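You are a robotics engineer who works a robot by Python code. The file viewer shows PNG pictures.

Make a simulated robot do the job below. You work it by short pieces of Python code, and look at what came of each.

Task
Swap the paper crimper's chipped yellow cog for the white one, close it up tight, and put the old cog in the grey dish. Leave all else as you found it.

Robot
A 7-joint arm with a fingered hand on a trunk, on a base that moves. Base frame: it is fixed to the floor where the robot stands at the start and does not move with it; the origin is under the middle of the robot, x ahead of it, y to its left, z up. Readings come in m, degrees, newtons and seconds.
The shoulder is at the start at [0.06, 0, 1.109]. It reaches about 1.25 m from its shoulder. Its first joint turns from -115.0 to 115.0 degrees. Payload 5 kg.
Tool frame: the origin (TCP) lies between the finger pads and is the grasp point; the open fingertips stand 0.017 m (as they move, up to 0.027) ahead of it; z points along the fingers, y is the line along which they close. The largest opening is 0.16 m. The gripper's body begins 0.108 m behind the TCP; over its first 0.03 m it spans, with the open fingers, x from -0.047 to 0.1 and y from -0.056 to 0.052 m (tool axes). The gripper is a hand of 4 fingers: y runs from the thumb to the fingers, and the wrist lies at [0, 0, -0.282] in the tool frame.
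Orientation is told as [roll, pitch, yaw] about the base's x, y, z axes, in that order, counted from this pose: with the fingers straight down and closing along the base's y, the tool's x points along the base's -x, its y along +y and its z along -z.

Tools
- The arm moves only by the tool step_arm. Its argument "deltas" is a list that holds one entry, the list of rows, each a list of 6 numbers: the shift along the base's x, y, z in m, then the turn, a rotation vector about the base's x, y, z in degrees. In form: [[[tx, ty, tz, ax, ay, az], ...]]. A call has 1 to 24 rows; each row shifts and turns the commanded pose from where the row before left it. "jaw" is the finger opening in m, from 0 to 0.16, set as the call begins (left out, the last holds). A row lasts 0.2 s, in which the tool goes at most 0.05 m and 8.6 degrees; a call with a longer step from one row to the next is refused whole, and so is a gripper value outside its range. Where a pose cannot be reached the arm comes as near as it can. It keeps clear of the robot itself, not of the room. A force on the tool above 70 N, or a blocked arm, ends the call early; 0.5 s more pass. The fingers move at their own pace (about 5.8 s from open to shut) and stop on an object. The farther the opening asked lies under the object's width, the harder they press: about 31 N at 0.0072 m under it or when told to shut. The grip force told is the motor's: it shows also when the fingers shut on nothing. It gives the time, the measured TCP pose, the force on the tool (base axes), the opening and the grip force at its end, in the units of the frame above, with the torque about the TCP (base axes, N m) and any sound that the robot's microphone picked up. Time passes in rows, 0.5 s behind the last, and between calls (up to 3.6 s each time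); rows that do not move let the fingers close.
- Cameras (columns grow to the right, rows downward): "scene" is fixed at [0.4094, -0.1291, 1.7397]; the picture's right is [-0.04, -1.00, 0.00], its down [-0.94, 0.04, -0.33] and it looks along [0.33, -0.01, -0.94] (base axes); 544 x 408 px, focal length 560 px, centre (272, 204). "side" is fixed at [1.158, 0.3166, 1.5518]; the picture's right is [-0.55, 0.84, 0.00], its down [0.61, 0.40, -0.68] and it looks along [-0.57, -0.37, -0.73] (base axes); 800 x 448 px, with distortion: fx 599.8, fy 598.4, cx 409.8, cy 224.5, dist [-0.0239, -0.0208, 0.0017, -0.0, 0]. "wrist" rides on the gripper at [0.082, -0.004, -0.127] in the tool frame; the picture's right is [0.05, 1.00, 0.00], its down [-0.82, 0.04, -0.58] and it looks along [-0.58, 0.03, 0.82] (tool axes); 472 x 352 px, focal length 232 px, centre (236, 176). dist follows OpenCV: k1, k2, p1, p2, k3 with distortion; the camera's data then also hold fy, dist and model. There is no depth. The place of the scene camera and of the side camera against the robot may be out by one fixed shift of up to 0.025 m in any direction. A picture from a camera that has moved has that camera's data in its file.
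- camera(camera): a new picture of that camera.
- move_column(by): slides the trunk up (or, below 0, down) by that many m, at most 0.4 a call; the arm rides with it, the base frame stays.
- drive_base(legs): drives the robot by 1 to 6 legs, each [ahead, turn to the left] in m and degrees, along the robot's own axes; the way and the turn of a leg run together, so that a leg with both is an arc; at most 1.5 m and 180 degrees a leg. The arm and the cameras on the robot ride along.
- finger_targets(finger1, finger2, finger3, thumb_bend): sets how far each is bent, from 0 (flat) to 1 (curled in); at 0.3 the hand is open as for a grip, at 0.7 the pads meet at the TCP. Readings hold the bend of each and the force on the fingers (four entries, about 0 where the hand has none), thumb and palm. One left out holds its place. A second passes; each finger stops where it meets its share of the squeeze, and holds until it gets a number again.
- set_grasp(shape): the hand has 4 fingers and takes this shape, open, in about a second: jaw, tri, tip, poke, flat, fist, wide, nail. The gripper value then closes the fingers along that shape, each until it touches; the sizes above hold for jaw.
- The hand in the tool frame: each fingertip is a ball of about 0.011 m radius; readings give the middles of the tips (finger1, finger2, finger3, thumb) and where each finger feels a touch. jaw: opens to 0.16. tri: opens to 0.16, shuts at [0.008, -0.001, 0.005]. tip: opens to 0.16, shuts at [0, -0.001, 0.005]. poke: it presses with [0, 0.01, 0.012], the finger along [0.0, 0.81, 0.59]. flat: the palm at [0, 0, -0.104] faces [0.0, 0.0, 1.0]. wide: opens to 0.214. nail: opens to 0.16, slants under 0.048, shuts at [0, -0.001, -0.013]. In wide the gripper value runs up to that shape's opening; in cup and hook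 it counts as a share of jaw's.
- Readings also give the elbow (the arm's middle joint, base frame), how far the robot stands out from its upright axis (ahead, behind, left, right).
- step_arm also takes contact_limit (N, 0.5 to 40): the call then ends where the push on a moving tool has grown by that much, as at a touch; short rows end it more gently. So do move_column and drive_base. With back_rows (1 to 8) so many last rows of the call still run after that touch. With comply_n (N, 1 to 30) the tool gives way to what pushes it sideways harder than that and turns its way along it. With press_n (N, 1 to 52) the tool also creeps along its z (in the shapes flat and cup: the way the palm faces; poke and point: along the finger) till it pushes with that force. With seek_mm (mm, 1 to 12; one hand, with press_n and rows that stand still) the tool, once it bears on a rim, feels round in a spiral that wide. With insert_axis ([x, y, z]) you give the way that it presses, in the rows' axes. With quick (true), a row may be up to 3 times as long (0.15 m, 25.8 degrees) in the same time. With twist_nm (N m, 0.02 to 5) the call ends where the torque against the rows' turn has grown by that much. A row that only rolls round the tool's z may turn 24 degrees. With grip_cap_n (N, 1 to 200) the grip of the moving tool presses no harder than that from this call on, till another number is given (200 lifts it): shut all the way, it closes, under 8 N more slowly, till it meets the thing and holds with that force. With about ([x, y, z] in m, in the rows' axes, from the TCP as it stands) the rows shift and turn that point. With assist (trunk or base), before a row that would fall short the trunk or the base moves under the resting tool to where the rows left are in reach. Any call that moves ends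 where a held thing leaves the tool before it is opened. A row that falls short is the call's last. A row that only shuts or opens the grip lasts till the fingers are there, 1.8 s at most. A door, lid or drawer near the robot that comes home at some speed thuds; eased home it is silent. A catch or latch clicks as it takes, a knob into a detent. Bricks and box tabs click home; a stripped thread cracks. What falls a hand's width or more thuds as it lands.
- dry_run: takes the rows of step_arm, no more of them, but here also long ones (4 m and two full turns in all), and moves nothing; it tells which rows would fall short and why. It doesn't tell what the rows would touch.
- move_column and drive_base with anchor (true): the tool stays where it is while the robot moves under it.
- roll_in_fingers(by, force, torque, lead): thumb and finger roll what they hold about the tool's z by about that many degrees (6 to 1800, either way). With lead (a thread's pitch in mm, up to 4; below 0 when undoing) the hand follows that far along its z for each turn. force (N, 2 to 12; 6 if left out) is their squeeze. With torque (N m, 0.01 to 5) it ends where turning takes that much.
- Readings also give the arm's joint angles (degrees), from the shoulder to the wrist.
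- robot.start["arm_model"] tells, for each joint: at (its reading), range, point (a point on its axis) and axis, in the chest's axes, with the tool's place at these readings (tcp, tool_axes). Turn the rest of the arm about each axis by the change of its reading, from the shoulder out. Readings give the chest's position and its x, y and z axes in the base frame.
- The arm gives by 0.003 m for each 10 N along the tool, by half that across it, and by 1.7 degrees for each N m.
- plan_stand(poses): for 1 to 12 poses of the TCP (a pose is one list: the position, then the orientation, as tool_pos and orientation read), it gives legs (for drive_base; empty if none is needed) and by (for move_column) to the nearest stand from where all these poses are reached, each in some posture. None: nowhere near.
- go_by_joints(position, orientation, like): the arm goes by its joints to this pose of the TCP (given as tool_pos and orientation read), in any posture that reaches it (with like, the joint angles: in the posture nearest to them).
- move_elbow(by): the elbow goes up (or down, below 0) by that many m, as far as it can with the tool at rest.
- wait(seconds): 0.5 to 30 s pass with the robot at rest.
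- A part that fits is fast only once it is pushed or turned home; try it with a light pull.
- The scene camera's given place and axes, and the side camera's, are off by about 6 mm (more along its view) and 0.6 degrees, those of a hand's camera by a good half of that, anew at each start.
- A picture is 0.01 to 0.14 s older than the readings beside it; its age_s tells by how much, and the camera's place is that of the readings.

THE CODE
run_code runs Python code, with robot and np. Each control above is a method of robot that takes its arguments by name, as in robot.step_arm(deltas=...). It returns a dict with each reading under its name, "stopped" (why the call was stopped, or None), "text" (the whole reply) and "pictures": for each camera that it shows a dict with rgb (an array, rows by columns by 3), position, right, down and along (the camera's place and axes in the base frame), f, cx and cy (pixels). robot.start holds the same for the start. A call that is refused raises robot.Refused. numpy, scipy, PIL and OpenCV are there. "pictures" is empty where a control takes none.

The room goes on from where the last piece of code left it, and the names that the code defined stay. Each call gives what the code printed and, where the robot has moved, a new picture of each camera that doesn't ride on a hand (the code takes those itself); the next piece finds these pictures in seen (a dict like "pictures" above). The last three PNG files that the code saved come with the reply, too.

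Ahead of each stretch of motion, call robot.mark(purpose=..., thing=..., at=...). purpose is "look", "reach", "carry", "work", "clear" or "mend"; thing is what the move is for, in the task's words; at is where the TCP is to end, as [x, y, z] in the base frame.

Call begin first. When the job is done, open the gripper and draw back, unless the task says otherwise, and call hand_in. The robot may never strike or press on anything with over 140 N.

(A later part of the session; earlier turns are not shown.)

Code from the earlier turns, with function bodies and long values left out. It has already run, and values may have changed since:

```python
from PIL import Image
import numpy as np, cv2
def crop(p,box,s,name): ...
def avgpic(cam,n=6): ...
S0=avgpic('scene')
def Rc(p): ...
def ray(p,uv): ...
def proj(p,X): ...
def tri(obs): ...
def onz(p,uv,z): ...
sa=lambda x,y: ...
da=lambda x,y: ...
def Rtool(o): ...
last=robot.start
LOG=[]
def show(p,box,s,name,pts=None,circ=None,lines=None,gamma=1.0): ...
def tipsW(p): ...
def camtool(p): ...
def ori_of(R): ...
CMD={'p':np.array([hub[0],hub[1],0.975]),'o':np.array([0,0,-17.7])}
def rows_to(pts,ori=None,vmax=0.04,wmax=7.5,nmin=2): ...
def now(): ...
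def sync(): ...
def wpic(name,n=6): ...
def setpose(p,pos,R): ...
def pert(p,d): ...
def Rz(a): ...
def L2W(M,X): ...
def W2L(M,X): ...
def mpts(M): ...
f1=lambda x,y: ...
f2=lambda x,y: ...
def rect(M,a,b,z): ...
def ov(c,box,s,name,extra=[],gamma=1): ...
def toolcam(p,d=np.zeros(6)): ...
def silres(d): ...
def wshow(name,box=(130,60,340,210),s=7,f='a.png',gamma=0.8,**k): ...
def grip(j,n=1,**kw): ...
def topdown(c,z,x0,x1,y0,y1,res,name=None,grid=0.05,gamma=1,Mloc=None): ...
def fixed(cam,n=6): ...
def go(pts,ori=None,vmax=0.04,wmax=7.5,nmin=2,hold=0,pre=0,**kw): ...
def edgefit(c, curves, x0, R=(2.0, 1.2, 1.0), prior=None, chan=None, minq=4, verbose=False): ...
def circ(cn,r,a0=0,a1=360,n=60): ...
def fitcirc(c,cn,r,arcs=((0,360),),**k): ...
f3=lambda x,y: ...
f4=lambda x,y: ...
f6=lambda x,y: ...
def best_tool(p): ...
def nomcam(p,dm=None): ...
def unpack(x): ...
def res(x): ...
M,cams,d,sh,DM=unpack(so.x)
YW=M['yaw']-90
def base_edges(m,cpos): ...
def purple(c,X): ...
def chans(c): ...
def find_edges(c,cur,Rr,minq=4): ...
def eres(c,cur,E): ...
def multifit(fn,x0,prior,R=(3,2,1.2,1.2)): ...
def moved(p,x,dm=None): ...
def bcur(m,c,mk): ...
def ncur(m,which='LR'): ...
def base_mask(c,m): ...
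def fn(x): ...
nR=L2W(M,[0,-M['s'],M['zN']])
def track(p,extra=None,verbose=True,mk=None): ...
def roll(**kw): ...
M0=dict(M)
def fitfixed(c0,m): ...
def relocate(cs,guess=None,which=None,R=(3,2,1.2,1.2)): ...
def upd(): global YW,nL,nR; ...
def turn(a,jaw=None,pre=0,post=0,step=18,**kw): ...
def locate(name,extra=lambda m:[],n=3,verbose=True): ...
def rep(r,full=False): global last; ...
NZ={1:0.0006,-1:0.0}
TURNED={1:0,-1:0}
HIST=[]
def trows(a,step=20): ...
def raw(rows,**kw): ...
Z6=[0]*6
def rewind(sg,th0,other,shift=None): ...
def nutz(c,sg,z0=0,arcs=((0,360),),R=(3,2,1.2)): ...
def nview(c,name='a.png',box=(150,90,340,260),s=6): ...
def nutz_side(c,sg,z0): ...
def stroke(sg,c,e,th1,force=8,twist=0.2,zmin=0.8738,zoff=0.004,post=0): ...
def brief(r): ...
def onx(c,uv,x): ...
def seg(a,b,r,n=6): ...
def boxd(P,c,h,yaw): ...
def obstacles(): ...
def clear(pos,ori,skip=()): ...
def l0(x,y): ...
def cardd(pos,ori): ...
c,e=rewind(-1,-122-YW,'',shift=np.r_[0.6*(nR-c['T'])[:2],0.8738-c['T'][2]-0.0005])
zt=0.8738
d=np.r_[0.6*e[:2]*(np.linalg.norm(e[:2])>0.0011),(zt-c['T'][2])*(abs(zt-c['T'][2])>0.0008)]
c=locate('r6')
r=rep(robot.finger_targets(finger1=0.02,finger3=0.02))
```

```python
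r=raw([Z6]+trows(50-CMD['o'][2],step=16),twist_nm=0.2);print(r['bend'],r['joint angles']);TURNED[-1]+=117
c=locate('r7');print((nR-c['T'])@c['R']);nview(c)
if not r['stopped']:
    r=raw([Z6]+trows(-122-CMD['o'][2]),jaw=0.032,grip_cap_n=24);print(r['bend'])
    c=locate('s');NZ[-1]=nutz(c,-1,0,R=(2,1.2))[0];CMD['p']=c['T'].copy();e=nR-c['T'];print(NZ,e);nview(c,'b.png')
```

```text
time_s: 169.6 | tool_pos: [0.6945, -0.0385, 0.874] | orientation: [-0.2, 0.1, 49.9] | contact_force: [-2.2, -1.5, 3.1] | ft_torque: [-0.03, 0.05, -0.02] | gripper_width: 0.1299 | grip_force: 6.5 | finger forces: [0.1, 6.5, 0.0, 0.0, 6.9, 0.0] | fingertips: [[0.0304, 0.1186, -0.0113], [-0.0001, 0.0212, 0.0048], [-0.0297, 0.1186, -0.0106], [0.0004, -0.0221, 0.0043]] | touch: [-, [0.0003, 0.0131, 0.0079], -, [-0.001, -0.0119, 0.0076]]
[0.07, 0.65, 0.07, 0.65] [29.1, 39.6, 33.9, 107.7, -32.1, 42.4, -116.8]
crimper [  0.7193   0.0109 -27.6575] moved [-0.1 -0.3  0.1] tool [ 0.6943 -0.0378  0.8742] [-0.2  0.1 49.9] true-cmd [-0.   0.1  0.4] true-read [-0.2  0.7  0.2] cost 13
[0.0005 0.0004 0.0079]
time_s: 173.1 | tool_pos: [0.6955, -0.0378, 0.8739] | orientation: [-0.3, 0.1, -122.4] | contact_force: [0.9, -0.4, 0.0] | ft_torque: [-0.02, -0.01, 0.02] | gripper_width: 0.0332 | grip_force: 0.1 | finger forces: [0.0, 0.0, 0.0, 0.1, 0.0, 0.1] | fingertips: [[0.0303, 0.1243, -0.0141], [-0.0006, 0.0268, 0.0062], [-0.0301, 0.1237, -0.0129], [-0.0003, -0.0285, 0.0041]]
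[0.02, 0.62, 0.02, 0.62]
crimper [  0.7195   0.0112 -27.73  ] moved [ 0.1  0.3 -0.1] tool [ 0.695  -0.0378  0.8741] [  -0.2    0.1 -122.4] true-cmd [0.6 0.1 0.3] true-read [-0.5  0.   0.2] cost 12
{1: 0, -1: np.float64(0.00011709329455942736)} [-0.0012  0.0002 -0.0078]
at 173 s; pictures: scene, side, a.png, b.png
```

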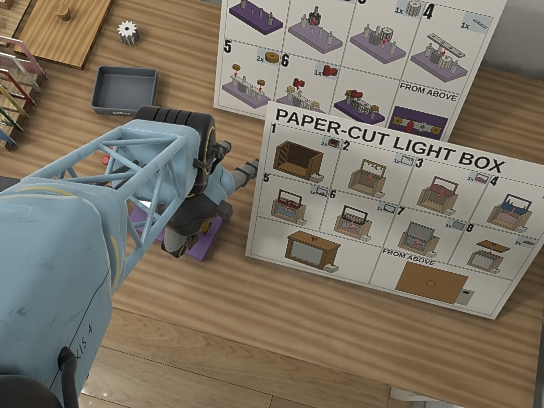

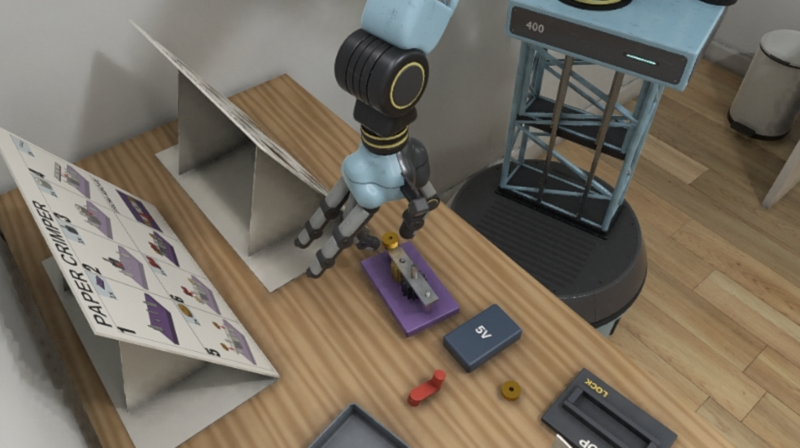

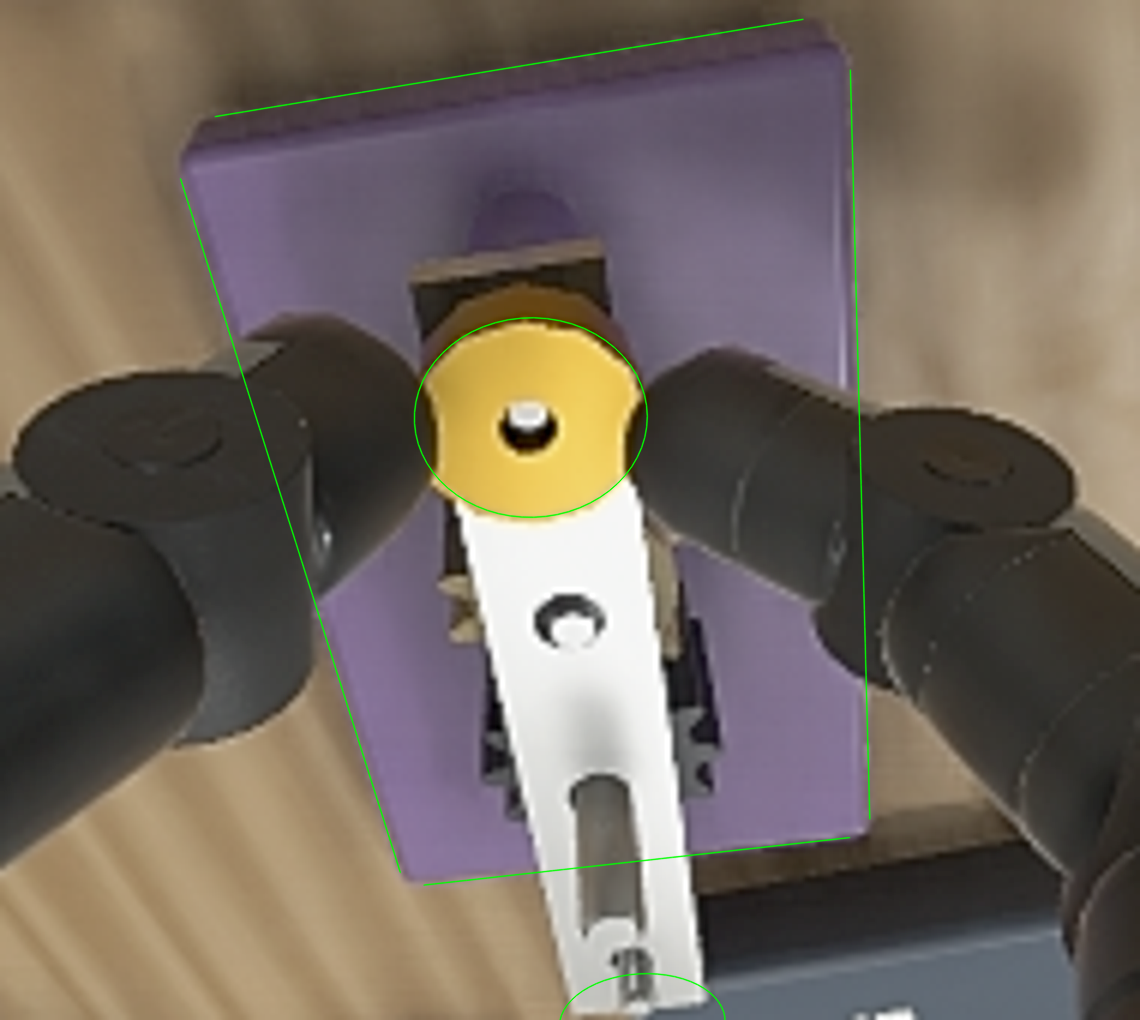

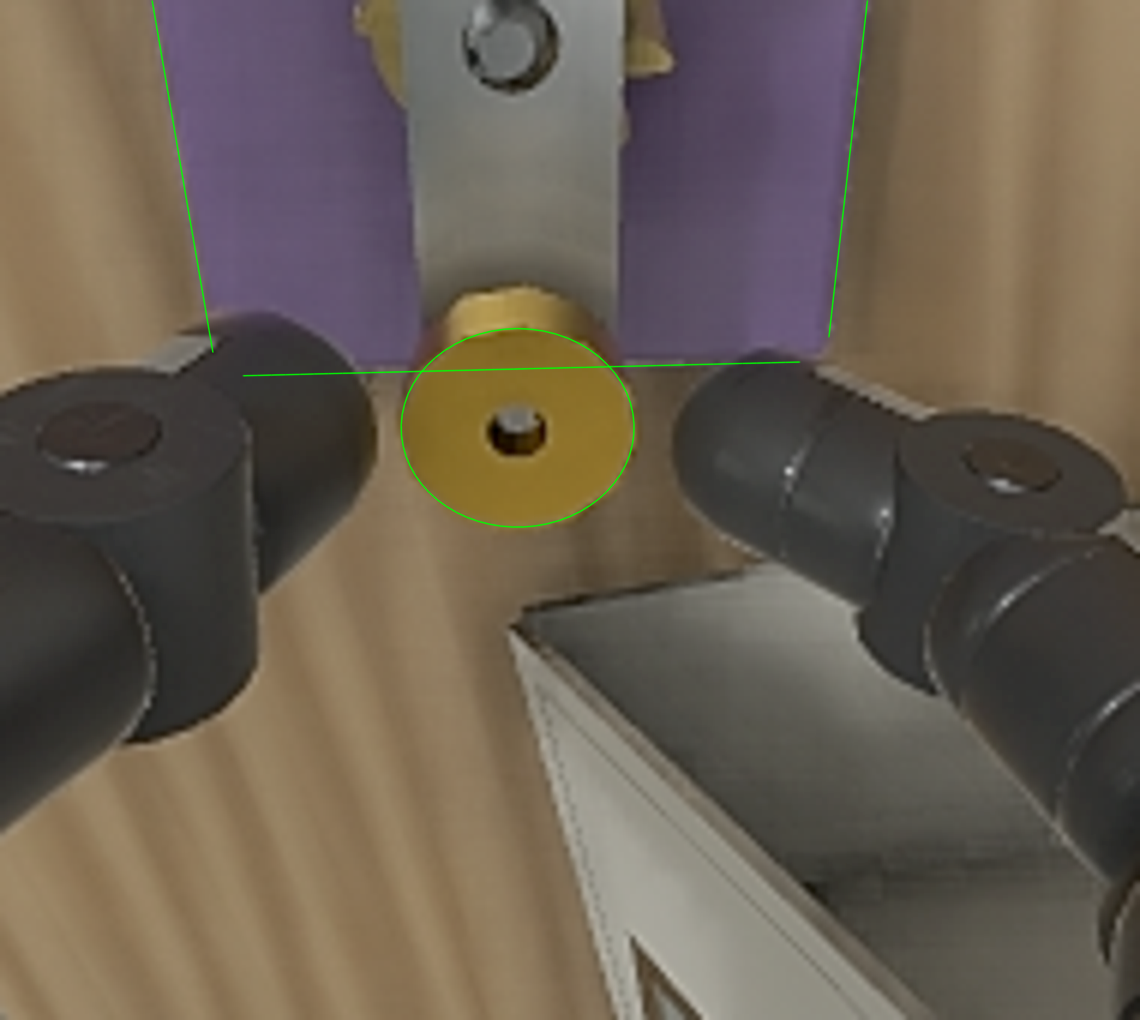

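```python
raw([[*(0.7*e[:2]),0,0,0,0]])
r=rep(robot.finger_targets(finger2=0.662,thumb_bend=0.662));print(r['bend'])
ff=r['finger forces']
if min(ff[1],ff[4])>1.5 and abs(ff[1]-ff[4])<3.5:
    r=raw(trows(54-CMD['o'][2],step=18),twist_nm=0.2);print(r['bend']);TURNED[-1]+=176
    c=locate('r8');print((nR-c['T'])@c['R']);nview(c)
```

```text
time_s: 173.4 | tool_pos: [0.694, -0.0376, 0.8738] | orientation: [-0.2, 0.2, -122.1] | contact_force: [-0.3, 0.1, 0.3] | ft_torque: [0.01, 0.01, 0.03] | gripper_width: 0.0332 | grip_force: 0.1 | finger forces: [0.1, 0.1, 0.0, 0.0, 0.0, 0.0] | fingertips: [[0.0303, 0.1243, -0.0141], [-0.0006, 0.0268, 0.0062], [-0.0301, 0.1237, -0.0129], [-0.0003, -0.0285, 0.0041]]
time_s: 174.5 | tool_pos: [0.6946, -0.0363, 0.8742] | orientation: [-0.2, 0.2, -121.9] | contact_force: [-1.7, 0.9, 2.9] | mean force: [-0.39, 0.19, 1.32] | ft_torque: [0.01, 0.01, 0.03] | gripper_width: 0.1353 | grip_force: 9.6 | finger forces: [0.1, 8.5, 0.1, 0.0, 10.3, 0.0] | fingertips: [[0.0303, 0.1243, -0.0141], [0.0003, 0.0222, 0.0086], [-0.0301, 0.1237, -0.0129], [-0.0001, -0.0207, 0.004]] | touch: [-, [-0.0011, 0.0136, 0.0073], -, [-0.0014, -0.0122, 0.0078]]
[0.02, 0.64, 0.02, 0.67]
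time_s: 177.2 | tool_pos: [0.6939, -0.0387, 0.8753] | orientation: [-0.6, 0.1, 54.1] | contact_force: [2.5, -3.5, 3.7] | ft_torque: [0.0, -0.04, -0.03] | gripper_width: 0.135 | grip_force: 10.0 | finger forces: [0.0, 8.0, 0.0, 0.0, 12.1, 0.0] | fingertips: [[0.0303, 0.1243, -0.0141], [0.0007, 0.022, 0.0067], [-0.0297, 0.1213, -0.0117], [0.0007, -0.0221, 0.0065]] | touch: [-, [-0.0014, 0.0146, 0.0083], -, [0.0014, -0.0117, 0.0078]]
[0.02, 0.64, 0.04, 0.67]
crimper [  0.7193   0.0111 -27.7046] moved [-0.1 -0.1  0. ] tool [ 0.6942 -0.0387  0.875 ] [-0.5  0.1 54.1] true-cmd [ 0.1 -1.   0.9] true-read [ 0.3  0.  -0.3] cost 13
[-0.0004  0.0011  0.0087]
at 177 s; pictures: scene, side, a.png
```

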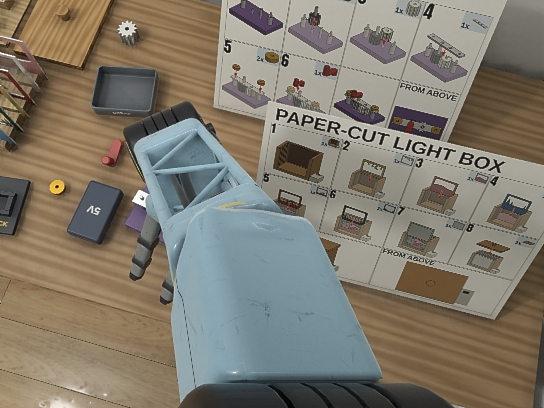

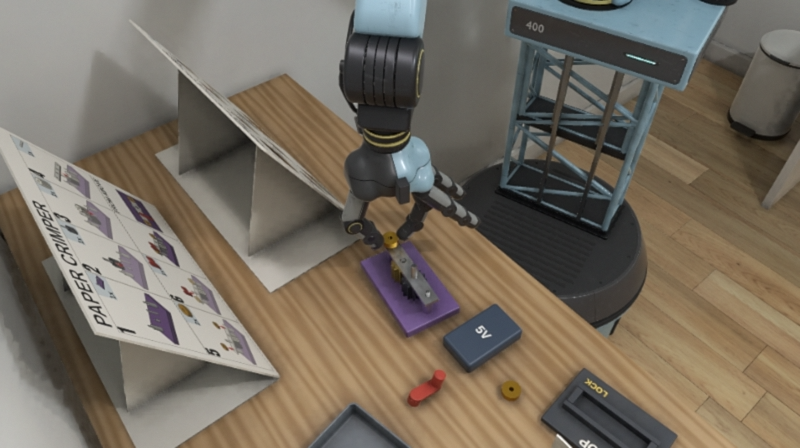

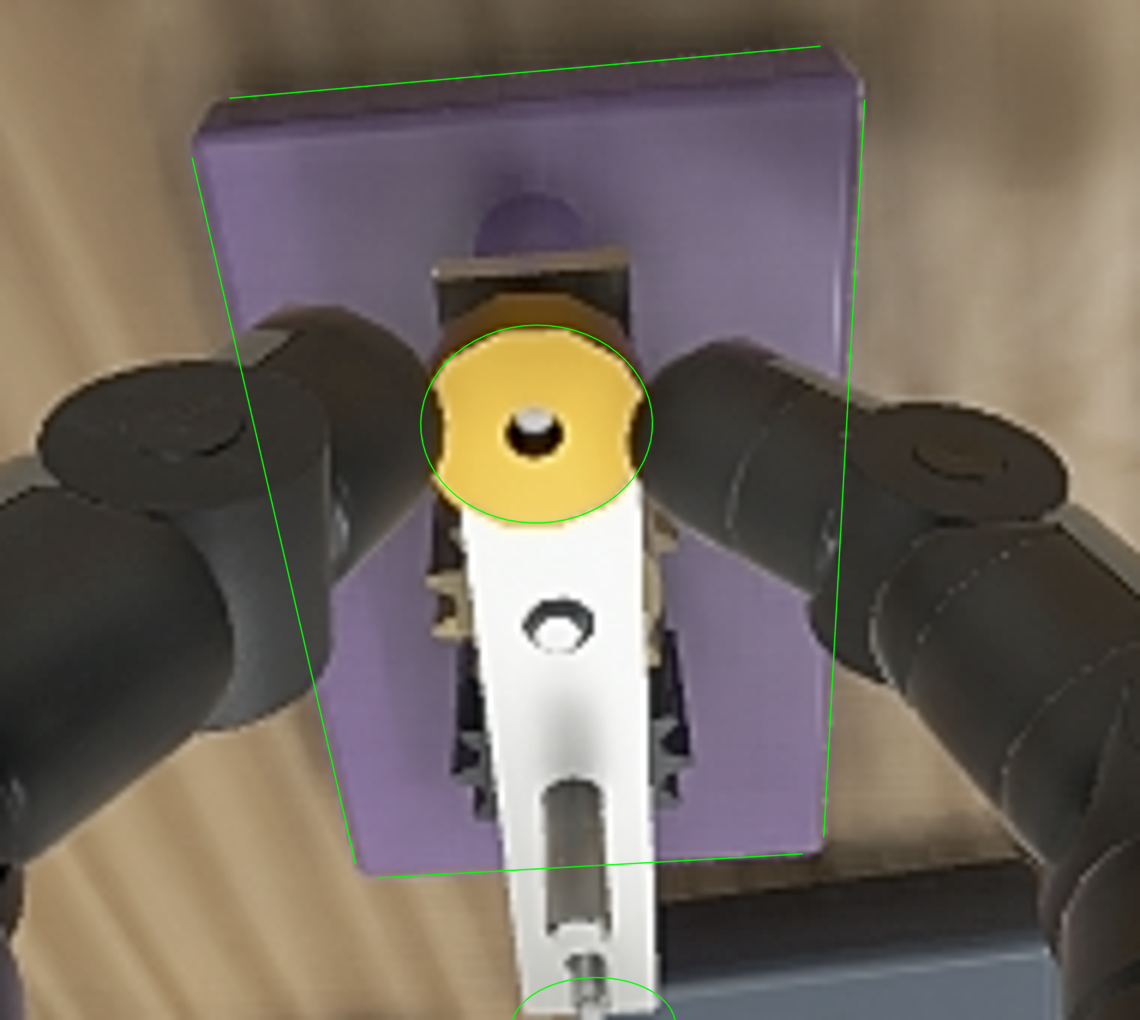

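```python
QUIET=True
def rewindR(yaw):
    r=raw([Z6]+trows(yaw-CMD['o'][2]),jaw=0.032)
    c=locate('s');NZ[-1]=nutz(c,-1,NZ[-1],R=(2,1.2))[0];CMD['p']=c['T'].copy();e=nR-c['T']
    sd=nutz_side(c,-1,NZ[-1]);HIST.append((-1,TURNED[-1],NZ[-1],sd));print('   nut up',round(NZ[-1]*1000,2),'side',round(sd*1000,2),'turned',round(TURNED[-1]),'err',(e*1000).round(1));return c,e
def strokeR(c,e,yaw,zoff=0.005,f2=0.655,th=0.652,twist=0.2,step=18):
    zt=max(0.8738,M['z']+M['zN']+NZ[-1]+zoff)
    d=np.r_[0.6*e[:2]*(np.linalg.norm(e[:2])>0.0013),0.8*(zt-c['T'][2])*(abs(zt-c['T'][2])>0.001)]
    assert np.linalg.norm(d)<0.004
    if np.any(d): raw([list(d)+[0,0,0]])
    r=rep(robot.finger_targets(finger2=f2,thumb_bend=th));ff=r['finger forces']
    assert ff[1]+ff[4]>3 and max(r['bend'][0],r['bend'][2])<0.1,'grip'
    y0=CMD['o'][2];r=raw(trows(yaw-y0,step=step),twist_nm=twist);TURNED[-1]+=CMD['o'][2]-y0;print('   F',r['contact_force'],r['ft_torque']);return r
c,e=rewindR(-122)
for i in range(5):
    r=strokeR(c,e,54)
    if r['stopped'] or r.get('heard'): break
    c,e=rewindR(-122)
    if last['stopped'] or last.get('heard') or HIST[-1][3]-HIST[-2][3]<-0.0002: break
nview(c)
```

```text
180.1 [0.6946, -0.0369, 0.8746] 0.0304 [0.0, 0.0, 0.0, 0.0, 0.0, 0.1]
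crimper [  0.7194   0.0111 -27.774 ] moved [ 0.1 -0.  -0.1] tool [ 0.6943 -0.037   0.8745] [   0.3   -0.1 -122.3] true-cmd [0.2 0.7 0.4] true-read [-0.3 -0.1 -0.1] cost 12
   nut up 0.69 side 0.6 turned 378 err [-0.6 -0.8 -8.2]
181.2 [0.6945, -0.0369, 0.8743] 0.1365 [0.0, 4.1, 0.0, 0.0, 3.9, 0.0] [-0.01, 0.09, 0.41]
183.9 [0.6942, -0.036, 0.8747] 0.1362 [0.1, 2.3, 0.0, 0.0, 4.4, 0.1]
   F [1.1, -1.1, 0.4] [0.02, -0.06, -0.03]
186.8 [0.6929, -0.0377, 0.8753] 0.0312 [0.1, 0.1, 0.0, 0.0, 0.0, 0.0]
crimper [  0.7193   0.0112 -27.6917] moved [-0.1  0.1  0.1] tool [ 0.6935 -0.0367  0.8744] [   0.     0.1 -122.3] true-cmd [-0.8  0.3 -0.2] true-read [ 0.6  1.  -0.9] cost 13
   nut up 1.7 side 1.05 turned 554 err [ 0.2 -1.  -8.1]
188.1 [0.6934, -0.0382, 0.875] 0.1366 [0.1, 6.1, 0.0, 0.0, 3.5, 0.0] [1.17, -0.74, -0.16]
190.7 [0.6944, -0.0387, 0.8741] 0.1366 [0.0, 3.1, 0.1, 0.1, 3.4, 0.0]
   F [1.3, -0.2, 1.4] [-0.02, -0.03, -0.03]
193.6 [0.6943, -0.0369, 0.8751] 0.0322 [0.0, 0.0, 0.1, 0.0, 0.0, 0.0]
crimper [  0.7195   0.0112 -27.7203] moved [ 0.1  0.  -0. ] tool [ 0.6941 -0.0368  0.8751] [  -0.2    0.1 -122.3] true-cmd [ 0.6 -0.1  0.7] true-read [-0.2  0.1 -0. ] cost 12
   nut up 1.89 side 1.65 turned 730 err [-0.3 -0.8 -8.8]
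194.2 [0.6939, -0.0371, 0.8731] 0.0322 [0.0, 0.0, 0.1, 0.1, 0.1, 0.1]
195.4 [0.6941, -0.0363, 0.8734] 0.1365 [0.1, 7.1, 0.0, 0.1, 4.6, 0.0] [1.13, -0.88, 0.63]
198.1 [0.6942, -0.0374, 0.8733] 0.1378 [0.1, 3.9, 0.0, 0.0, 5.6, 0.0]
   F [1.6, -0.8, 0.2] [-0.04, 0.01, -0.01]
200.9 [0.6957, -0.0391, 0.8725] 0.035 [0.0, 6.8, 0.1, 0.0, 0.0, 0.0]
crimper [  0.718    0.0104 -27.317 ] moved [-1.5 -0.8  0.4] tool [ 0.6949 -0.0378  0.8734] [   0.3    0.2 -122.8] true-cmd [ 0.8 -1.  -0.7] true-read [-0.8  1.3  0.9] cost 1
   nut up 2.54 side 2.82 turned 906 err [-2.3 -0.8 -7.1]
202.6 [0.694, -0.038, 0.8721] 0.0308 [0.0, 4.0, 0.0, 0.0, 0.1, 0.1]
203.6 [0.695, -0.0392, 0.8722] 0.1367 [0.1, 6.8, 0.0, 0.1, 0.1, 0.1] [4.02, -2.63, 0.31]
206.3 [0.691, -0.0395, 0.8726] 0.1364 [0.1, 6.0, 0.0, 0.0, 4.7, 0.0]
   F [-4.0, -3.4, 1.6] [-0.01, -0.02, 0.02]
209.1 [0.6939, -0.033, 0.8748] 0.0305 [0.0, 10.9, 0.1, 0.0, 0.1, 0.0]
Traceback (most recent call last):
  File "code43", line 5, in rewindR
    c=locate('s');NZ[-1]=nutz(c,-1,NZ[-1],R=(2,1.2))[0];CMD['p']=c['T'].copy();e=nR-c['T']
  File "code27", line 10, in locate
    x=multifit(fn,x0,lambda x:(x-x0)/np.r_[0.005,0.005,3,[0.0012]*3,[0.001]*3],R=(3,1.5,1.2))
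  File "code21", line 26, in multifit
    Es=[find_edges(c,cur,Rr) for c,cur in fn(x)]
        ~~~~~~~~~~^^^^^^^^^^
  File "code21", line 19, in find_edges
    return np.vstack(out)
           ~~~~~~~~~^^^^^
ValueError: need at least one array to concatenate
at 209 s; pictures: scene, side
```

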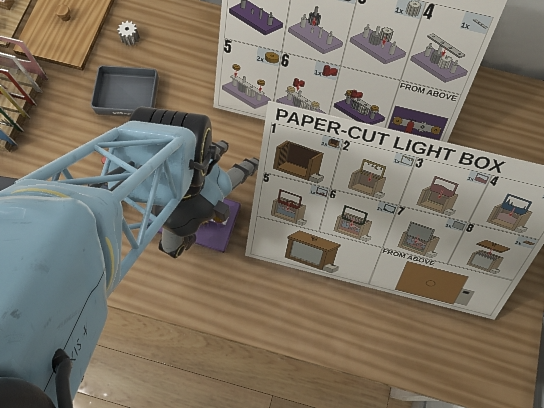

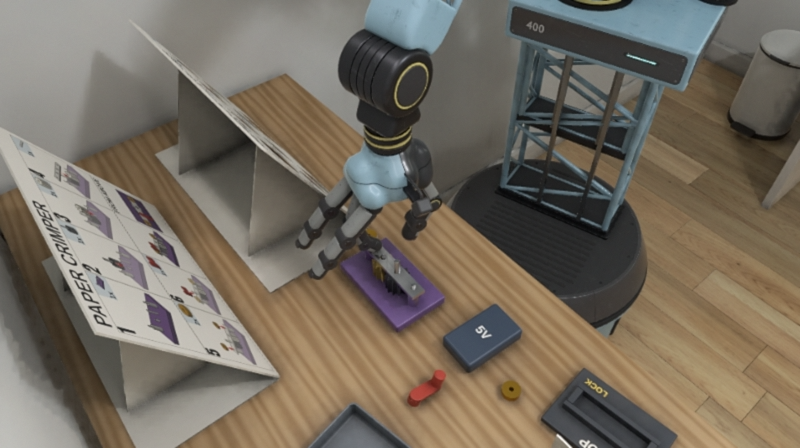

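```python
for r in LOG[-7:]: print(r['time_s'],r['tool_pos'],r['orientation'],r['contact_force'],r['finger forces'],r.get('touch'),r['fingertips'][1],r['fingertips'][3])
p=wpic('m1');s=fixed('scene');dd=fixed('side')
show(p,(130,0,400,260),4.5,'a.png',gamma=0.8)
show(c,(130,0,400,260),4.5,'b.png',gamma=0.8)
show(dd,(320,200,470,340),8,'c.png')
```

```text
195.4 [0.6941, -0.0363, 0.8734] [-0.2, 0.1, -122.2] [1.2, -1.9, 1.5] [0.1, 7.1, 0.0, 0.1, 4.6, 0.0] [None, [-0.0002, 0.0134, 0.0068], None, [-0.0022, -0.0137, 0.0065]] [0.0003, 0.0209, 0.0074] [-0.0008, -0.0228, 0.0057]
198.1 [0.6942, -0.0374, 0.8733] [-0.3, 0.3, 53.9] [1.6, -0.8, 0.2] [0.1, 3.9, 0.0, 0.0, 5.6, 0.0] [None, [0.0008, 0.0121, 0.0062], None, [0.0011, -0.0139, 0.0056]] [0.0003, 0.0209, 0.0074] [-0.0001, -0.0242, 0.0062]
200.9 [0.6957, -0.0391, 0.8725] [0.3, 0.2, -122.8] [7.7, -2.0, -0.4] [0.0, 6.8, 0.1, 0.0, 0.0, 0.0] [None, [-0.0001, 0.0254, 0.0078], None, None] [0.0002, 0.0331, 0.0083] [-0.0001, -0.0292, 0.004]
202.6 [0.694, -0.038, 0.8721] [0.1, 0.3, -122.9] [3.6, -2.3, -2.9] [0.0, 4.0, 0.0, 0.0, 0.1, 0.1] [None, [-0.0012, 0.0161, 0.0059], None, None] [-0.0003, 0.0252, 0.0062] [-0.0001, -0.0292, 0.004]
203.6 [0.695, -0.0392, 0.8722] [0.3, 0.3, -122.9] [6.2, -3.0, -0.2] [0.1, 6.8, 0.0, 0.1, 0.1, 0.1] [None, [-0.0006, 0.0149, 0.008], None, None] [-0.0002, 0.0228, 0.0082] [0.0002, -0.0228, 0.0044]
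206.3 [0.691, -0.0395, 0.8726] [-0.1, 0.0, 53.2] [-4.0, -3.4, 1.6] [0.1, 6.0, 0.0, 0.0, 4.7, 0.0] [None, [-0.0002, 0.0122, 0.0069], None, [-0.0008, -0.0121, 0.0038]] [0.0005, 0.0213, 0.0074] [0.0002, -0.0228, 0.0044]
209.1 [0.6939, -0.033, 0.8748] [0.0, 0.4, -122.2] [5.8, 8.9, 1.8] [0.0, 10.9, 0.1, 0.0, 0.1, 0.0] [None, [-0.008, 0.0322, 0.0053], None, None] [-0.0006, 0.0269, 0.0071] [0.0, -0.0289, 0.0048]
at 209 s; pictures: a.png, b.png, c.png
```

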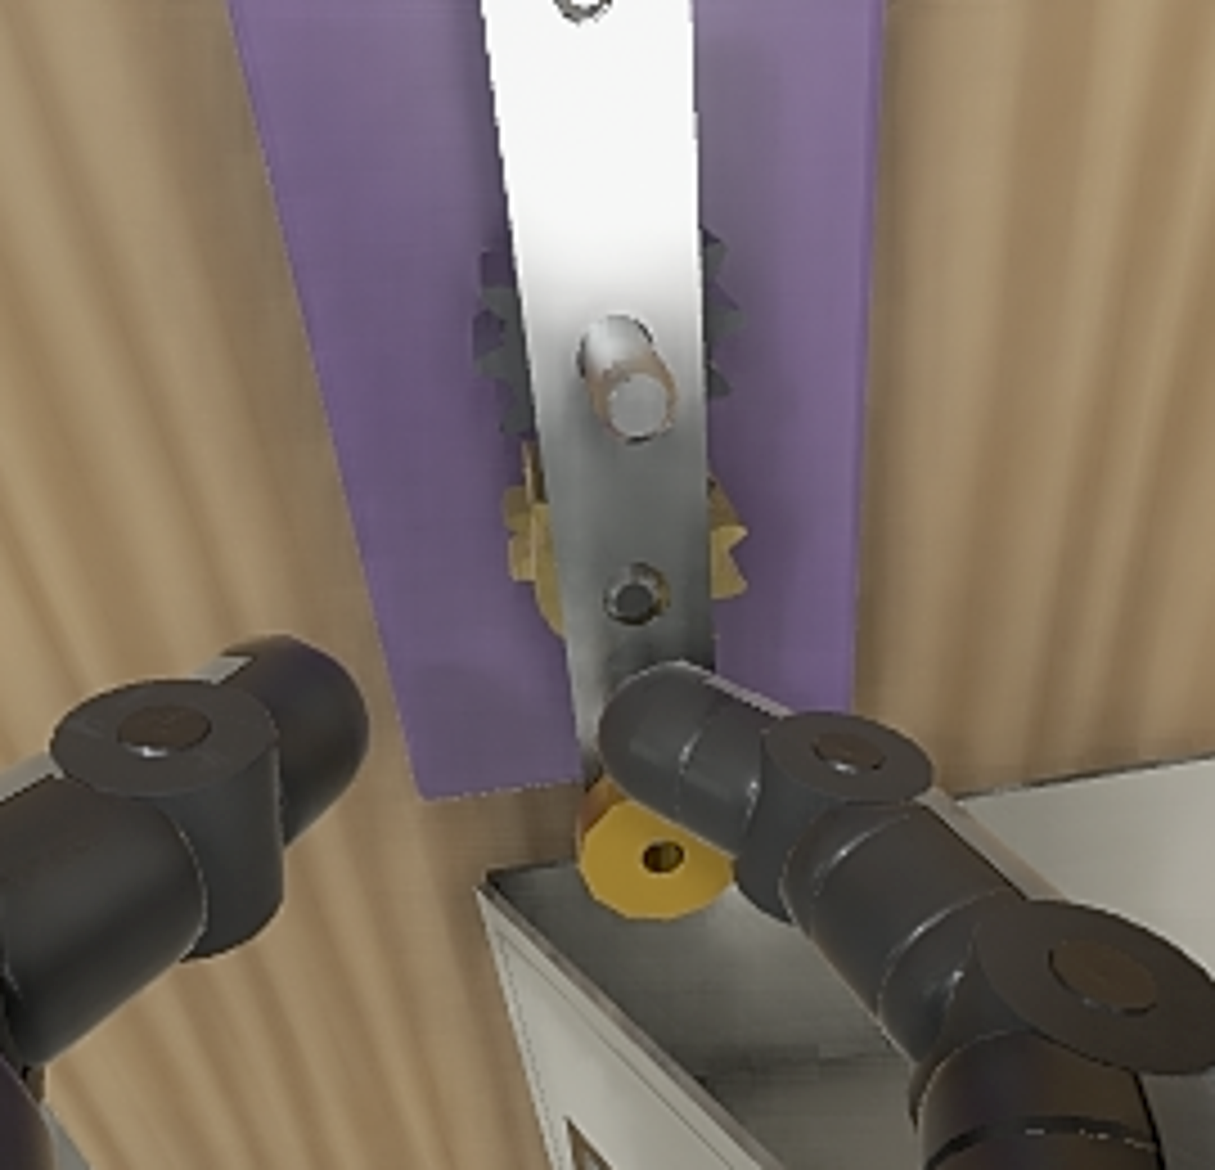

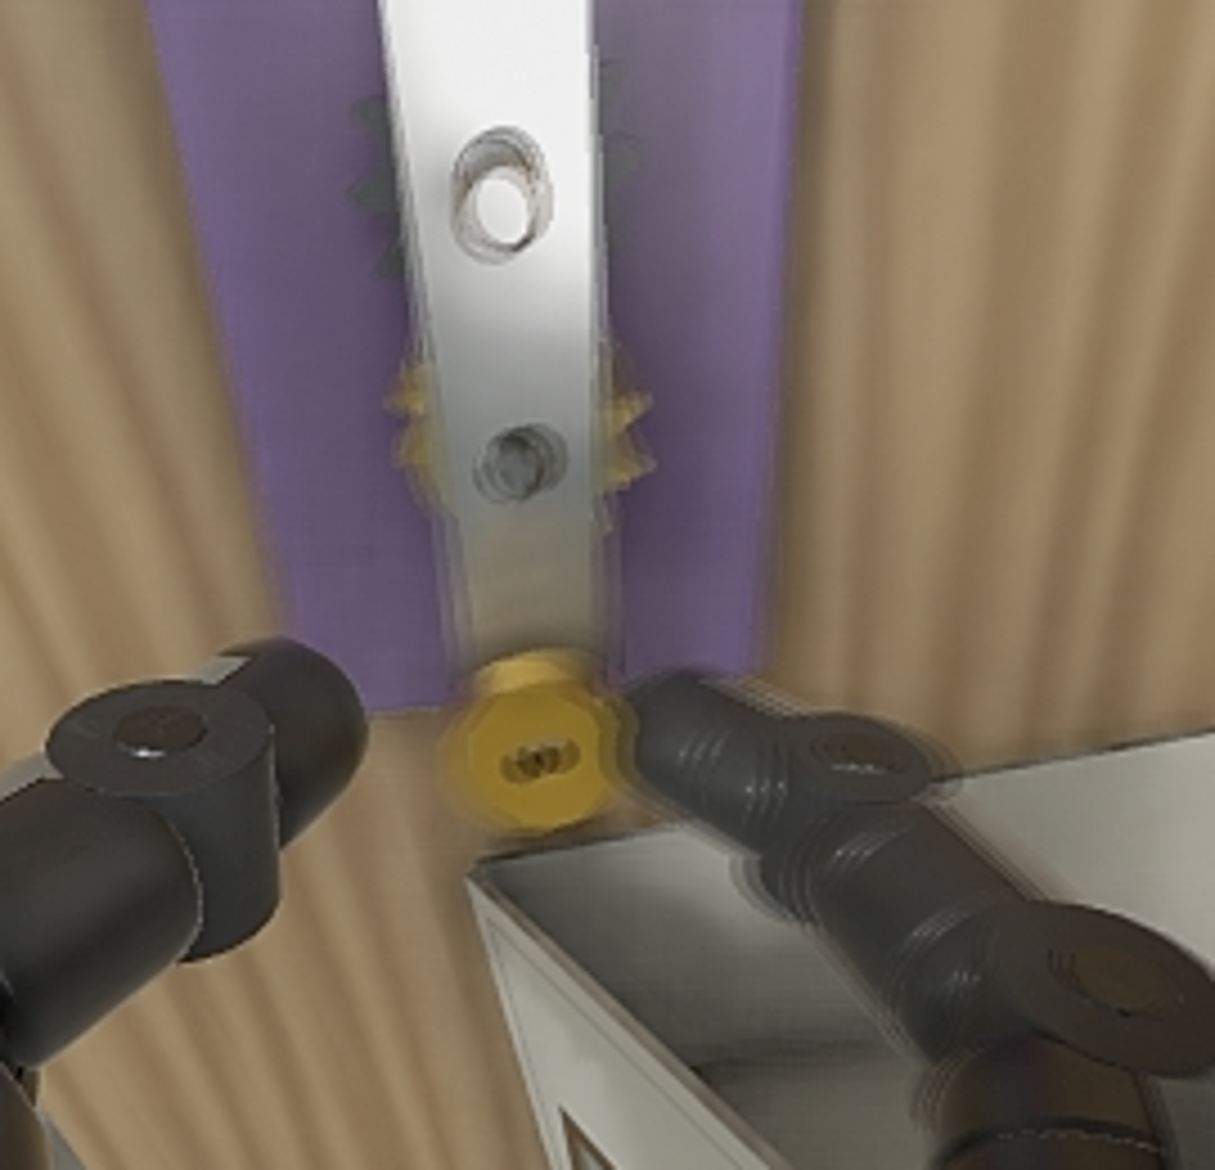

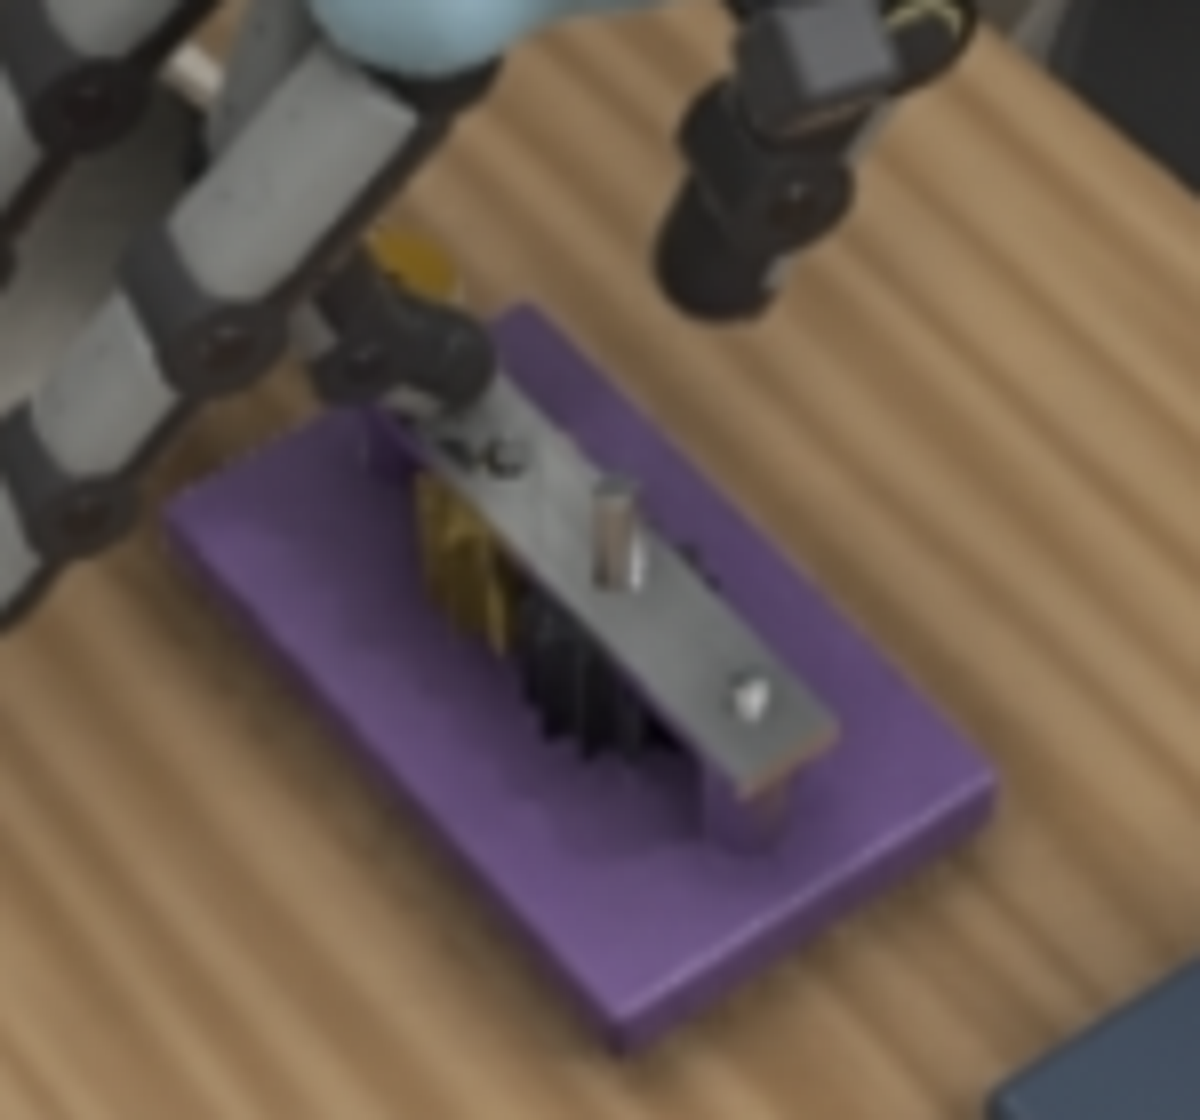

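```python
cs=np.array([onz(dd,(320+x/8,200+y/8),M['z']) for x,y in [(160,513),(525,300),(998,775),(620,1025)]]);print(cs)
ctr=cs.mean(0);v=(cs[2]+cs[3]-cs[0]-cs[1]);g=[ctr[0],ctr[1],np.degrees(np.arctan2(v[1],v[0]))-90];print(g)
M.update(relocate([s,dd],g));upd()
t,o=now();CMD['p']=t-[0.0003,0.0006,0.0012];CMD['o']=np.array([0,0,-122.3]);last=dict(last);last['tool_pos']=CMD['p'];last['orientation']=o
c=locate('m2');print(nR,(nR-c['T'])@c['R'],nutz(c,-1,0.003),nutz_side(c,-1,0.003))
print('from start',M['x']-M0['x'],M['y']-M0['y'],M['yaw']-M0['yaw'])
NZ[-1]=0.003;nview(c,box=(130,0,400,260),s=4.5)
df=np.abs(s['rgb'].astype(float)-S0['rgb']).mean(2);Image.fromarray(np.clip(df*4,0,255).astype(np.uint8)).resize((1088,816)).save('b.png')
```

```text
[[ 0.7452 -0.0987  0.8175]
 [ 0.6617 -0.0706  0.8175]
 [ 0.711   0.0692  0.8175]
 [ 0.7938  0.0407  0.8175]]
[np.float64(0.7279264249508628), np.float64(-0.01486792701203729), np.float64(-19.315622637388046)]
crimper [  0.7267  -0.0151 -19.9402] sd [0.0002 0.0002 0.1984] [[7, 17, 6, 40], [40, 40, 40, 24]]
crimper [  0.7268  -0.0152 -19.7922] moved [ 0.  -0.1  0.1] tool [ 0.6948 -0.034   0.8737] [  -0.     0.2 -122.2] true-cmd [ 0.2 -1.1  0.9] true-read [ 0.2 -1.1  0.9] cost 12
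[ 0.7081 -0.0671  0.8663] [-0.021   0.0289  0.0073] [0.0022 0.0002] 0.00446268366226058
from start 0.022398757857692186 -0.031350791423569446 -1.9844020319960123
at 209 s; pictures: a.png, b.png
```

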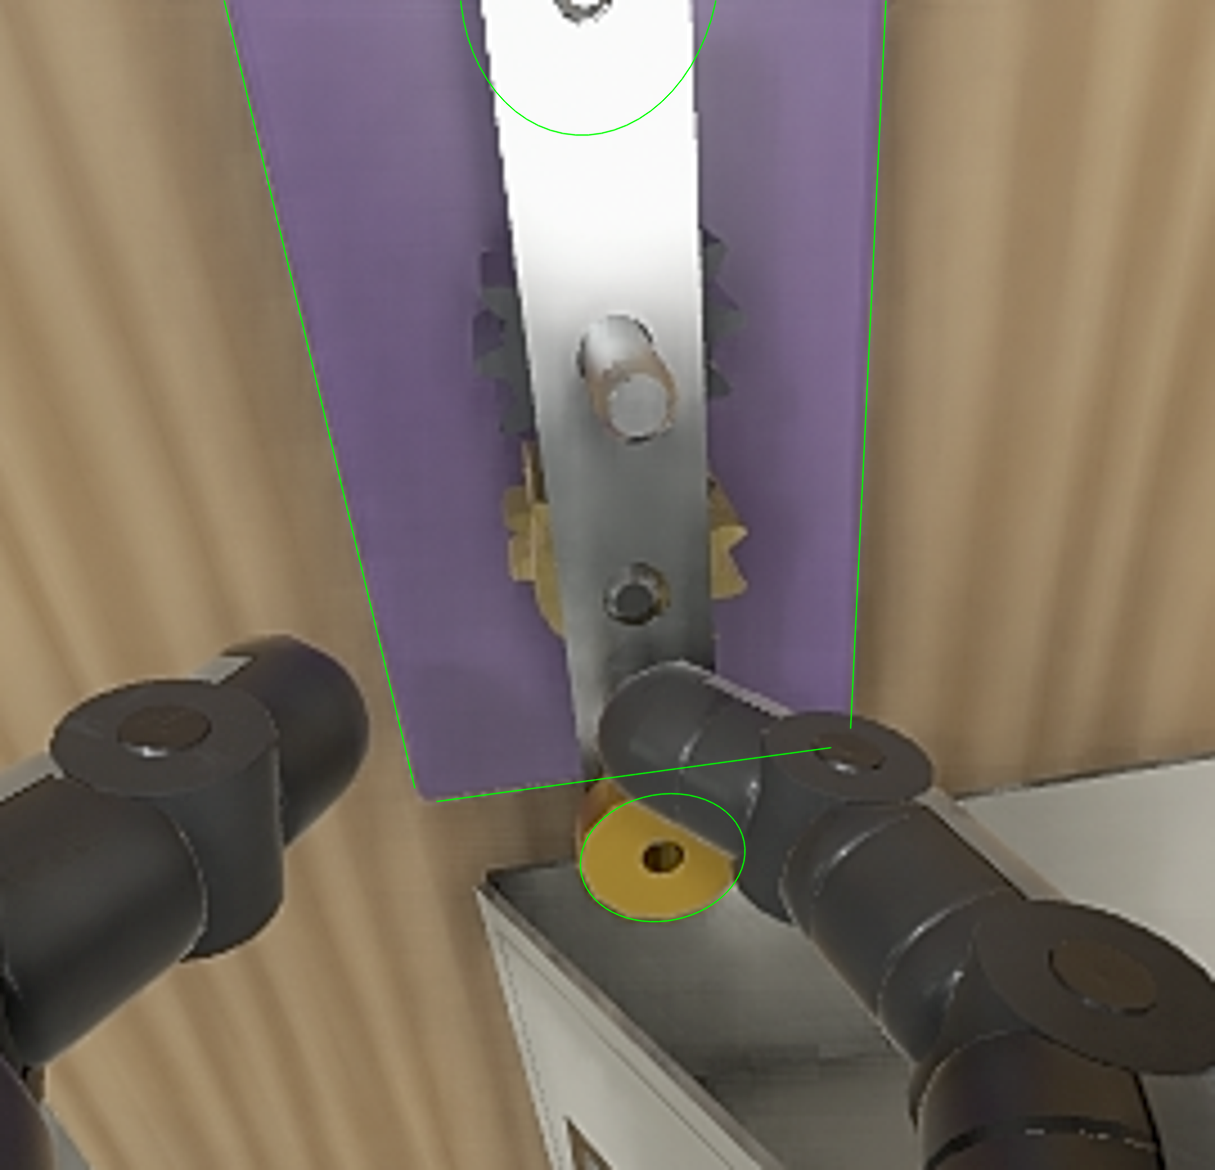

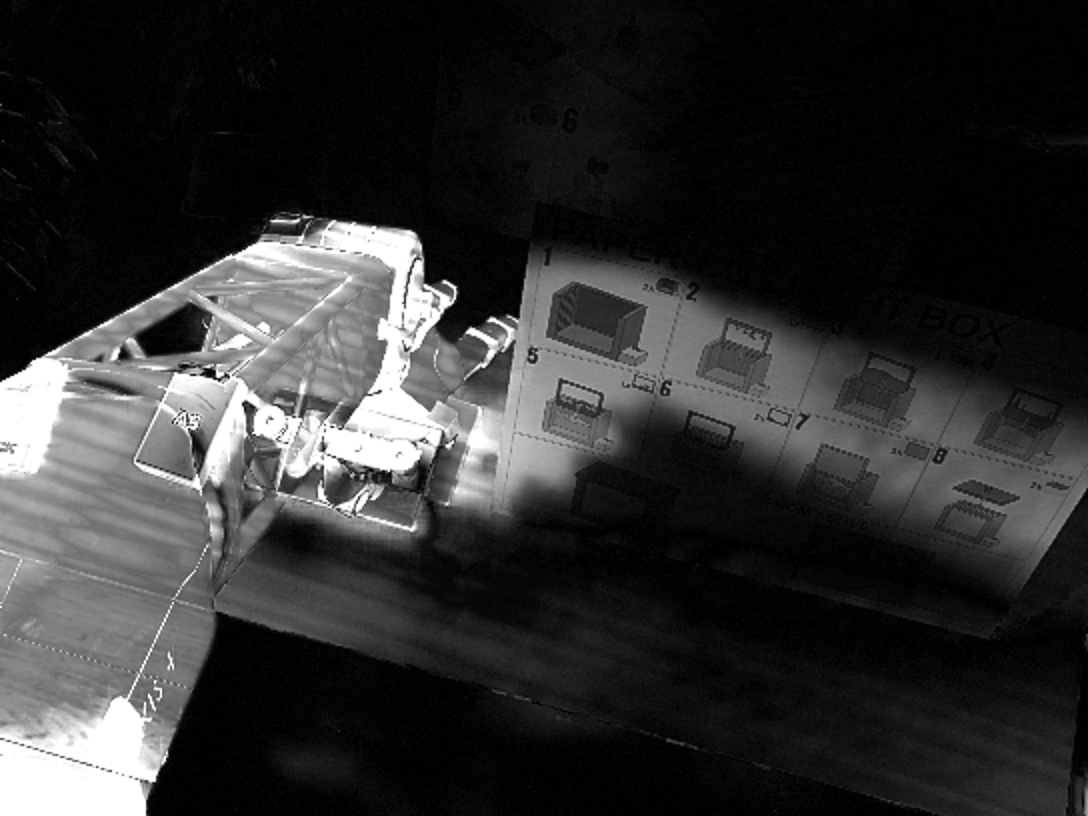

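```python
QUIET=False;CMD['p']=c['T'].copy()
robot.mark(purpose='mend',thing='paper crimper',at=[M0['x'],M0['y'],0.823])
ctr=L2W(M,[0,0.004,0])
go(CMD['p']+[0,0.002,0.02],vmax=0.015)
go([[*ctr[:2],0.91],[*ctr[:2],0.90]],[0,0,YW],vmax=0.008,jaw=0.108,hold=4)
c=locate('m3');CMD['p']=c['T'].copy();ctr=L2W(M,[0,0.004,0])
print(cardd([*ctr[:2],0.823],[0,0,YW]))
if last['gripper_width']>0.1:
    go([*ctr[:2],0.833],vmax=0.02)
    go([*ctr[:2],0.8225],vmax=0.003,contact_limit=2.5)
c=locate('m4');show(c,(0,0,472,352),3,'a.png',gamma=0.8)
```

```text
time_s: 210.1 | tool_pos: [0.6931, -0.0369, 0.892] | orientation: [-0.2, 0.0, -122.4] | contact_force: [-0.3, 0.3, 0.1] | ft_torque: [-0.02, 0.02, 0.01] | gripper_width: 0.0321 | grip_force: 0.1 | finger forces: [0.0, 0.0, 0.1, 0.1, 0.0, 0.0] | fingertips: [[0.0303, 0.1243, -0.0141], [-0.0001, 0.0262, 0.0059], [-0.0292, 0.1248, -0.0153], [0.0, -0.0289, 0.0048]]
  cmd [ 0.6948 -0.032   0.8937] [   0.     0.  -122.3] cam [ 0.6935 -0.0364  0.8937] [  -0.26    0.05 -122.35]
time_s: 212.7 | tool_pos: [0.7256, -0.015, 0.8991] | orientation: [0.0, 0.0, -110.0] | contact_force: [0.4, 0.0, -0.2] | mean force: [-0.04, -0.08, -0.03] | ft_torque: [0.01, 0.02, -0.05] | gripper_width: 0.1063 | grip_force: 0.1 | finger forces: [0.0, 0.1, 0.0, 0.0, 0.1, 0.0] | fingertips: [[0.0303, 0.1243, -0.0141], [0.0002, 0.064, 0.007], [-0.0292, 0.1248, -0.0153], [0.0, -0.066, 0.0041]]
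  cmd [ 0.7281 -0.0114  0.9   ] [   0.        0.     -109.7922] cam [ 0.7264 -0.0132  0.9005] [   0.08   -0.13 -109.88]
crimper [  0.7263  -0.0167 -20.308 ] moved [-0.5 -1.5 -0.5] tool [ 0.7256 -0.0145  0.8992] [   0.    -0.1 -109.9] true-cmd [-2.5 -3.1 -0.8] true-read [0.  0.5 0.1] cost 23
(60, 62)
time_s: 214.2 | tool_pos: [0.7264, -0.0126, 0.8313] | orientation: [0.0, 0.0, -110.0] | contact_force: [-0.8, -0.9, -0.1] | ft_torque: [0.01, -0.01, 0.01] | gripper_width: 0.1063 | grip_force: 0.0 | finger forces: [0.0, 0.0, 0.1, 0.0, 0.0, 0.0] | fingertips: [[0.0303, 0.1243, -0.0141], [0.0002, 0.064, 0.007], [-0.0292, 0.1248, -0.0153], [0.0, -0.066, 0.0041]]
  cmd [ 0.7277 -0.0129  0.833 ] [   0.        0.     -109.7922] cam [ 0.7262 -0.0135  0.8336] [   0.03   -0.14 -109.98]
time_s: 215.7 | tool_pos: [0.7264, -0.0132, 0.8216] | orientation: [0.0, 0.0, -110.0] | contact_force: [-0.8, -0.7, 0.1] | ft_torque: [0.02, 0.0, 0.02] | gripper_width: 0.1063 | grip_force: 0.0 | finger forces: [0.0, 0.0, 0.1, 0.1, 0.0, 0.0] | fingertips: [[0.0303, 0.1243, -0.0141], [0.0002, 0.064, 0.007], [-0.0292, 0.1248, -0.0153], [0.0, -0.066, 0.0041]]
  cmd [ 0.7277 -0.0129  0.8225] [   0.        0.     -109.7922] cam [ 0.7286 -0.0124  0.823 ] [  -0.03   -0.2  -109.99]
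crimper [  0.7264  -0.0167 -20.345 ] moved [ 0.1 -0.  -0. ] tool [ 0.7276 -0.0136  0.8215] [  -0.    -0.1 -110. ] true-cmd [-0.1 -0.7 -1. ] true-read [ 1.2 -0.4 -0.1] cost 11
at 216 s; pictures: scene, side, a.png
```

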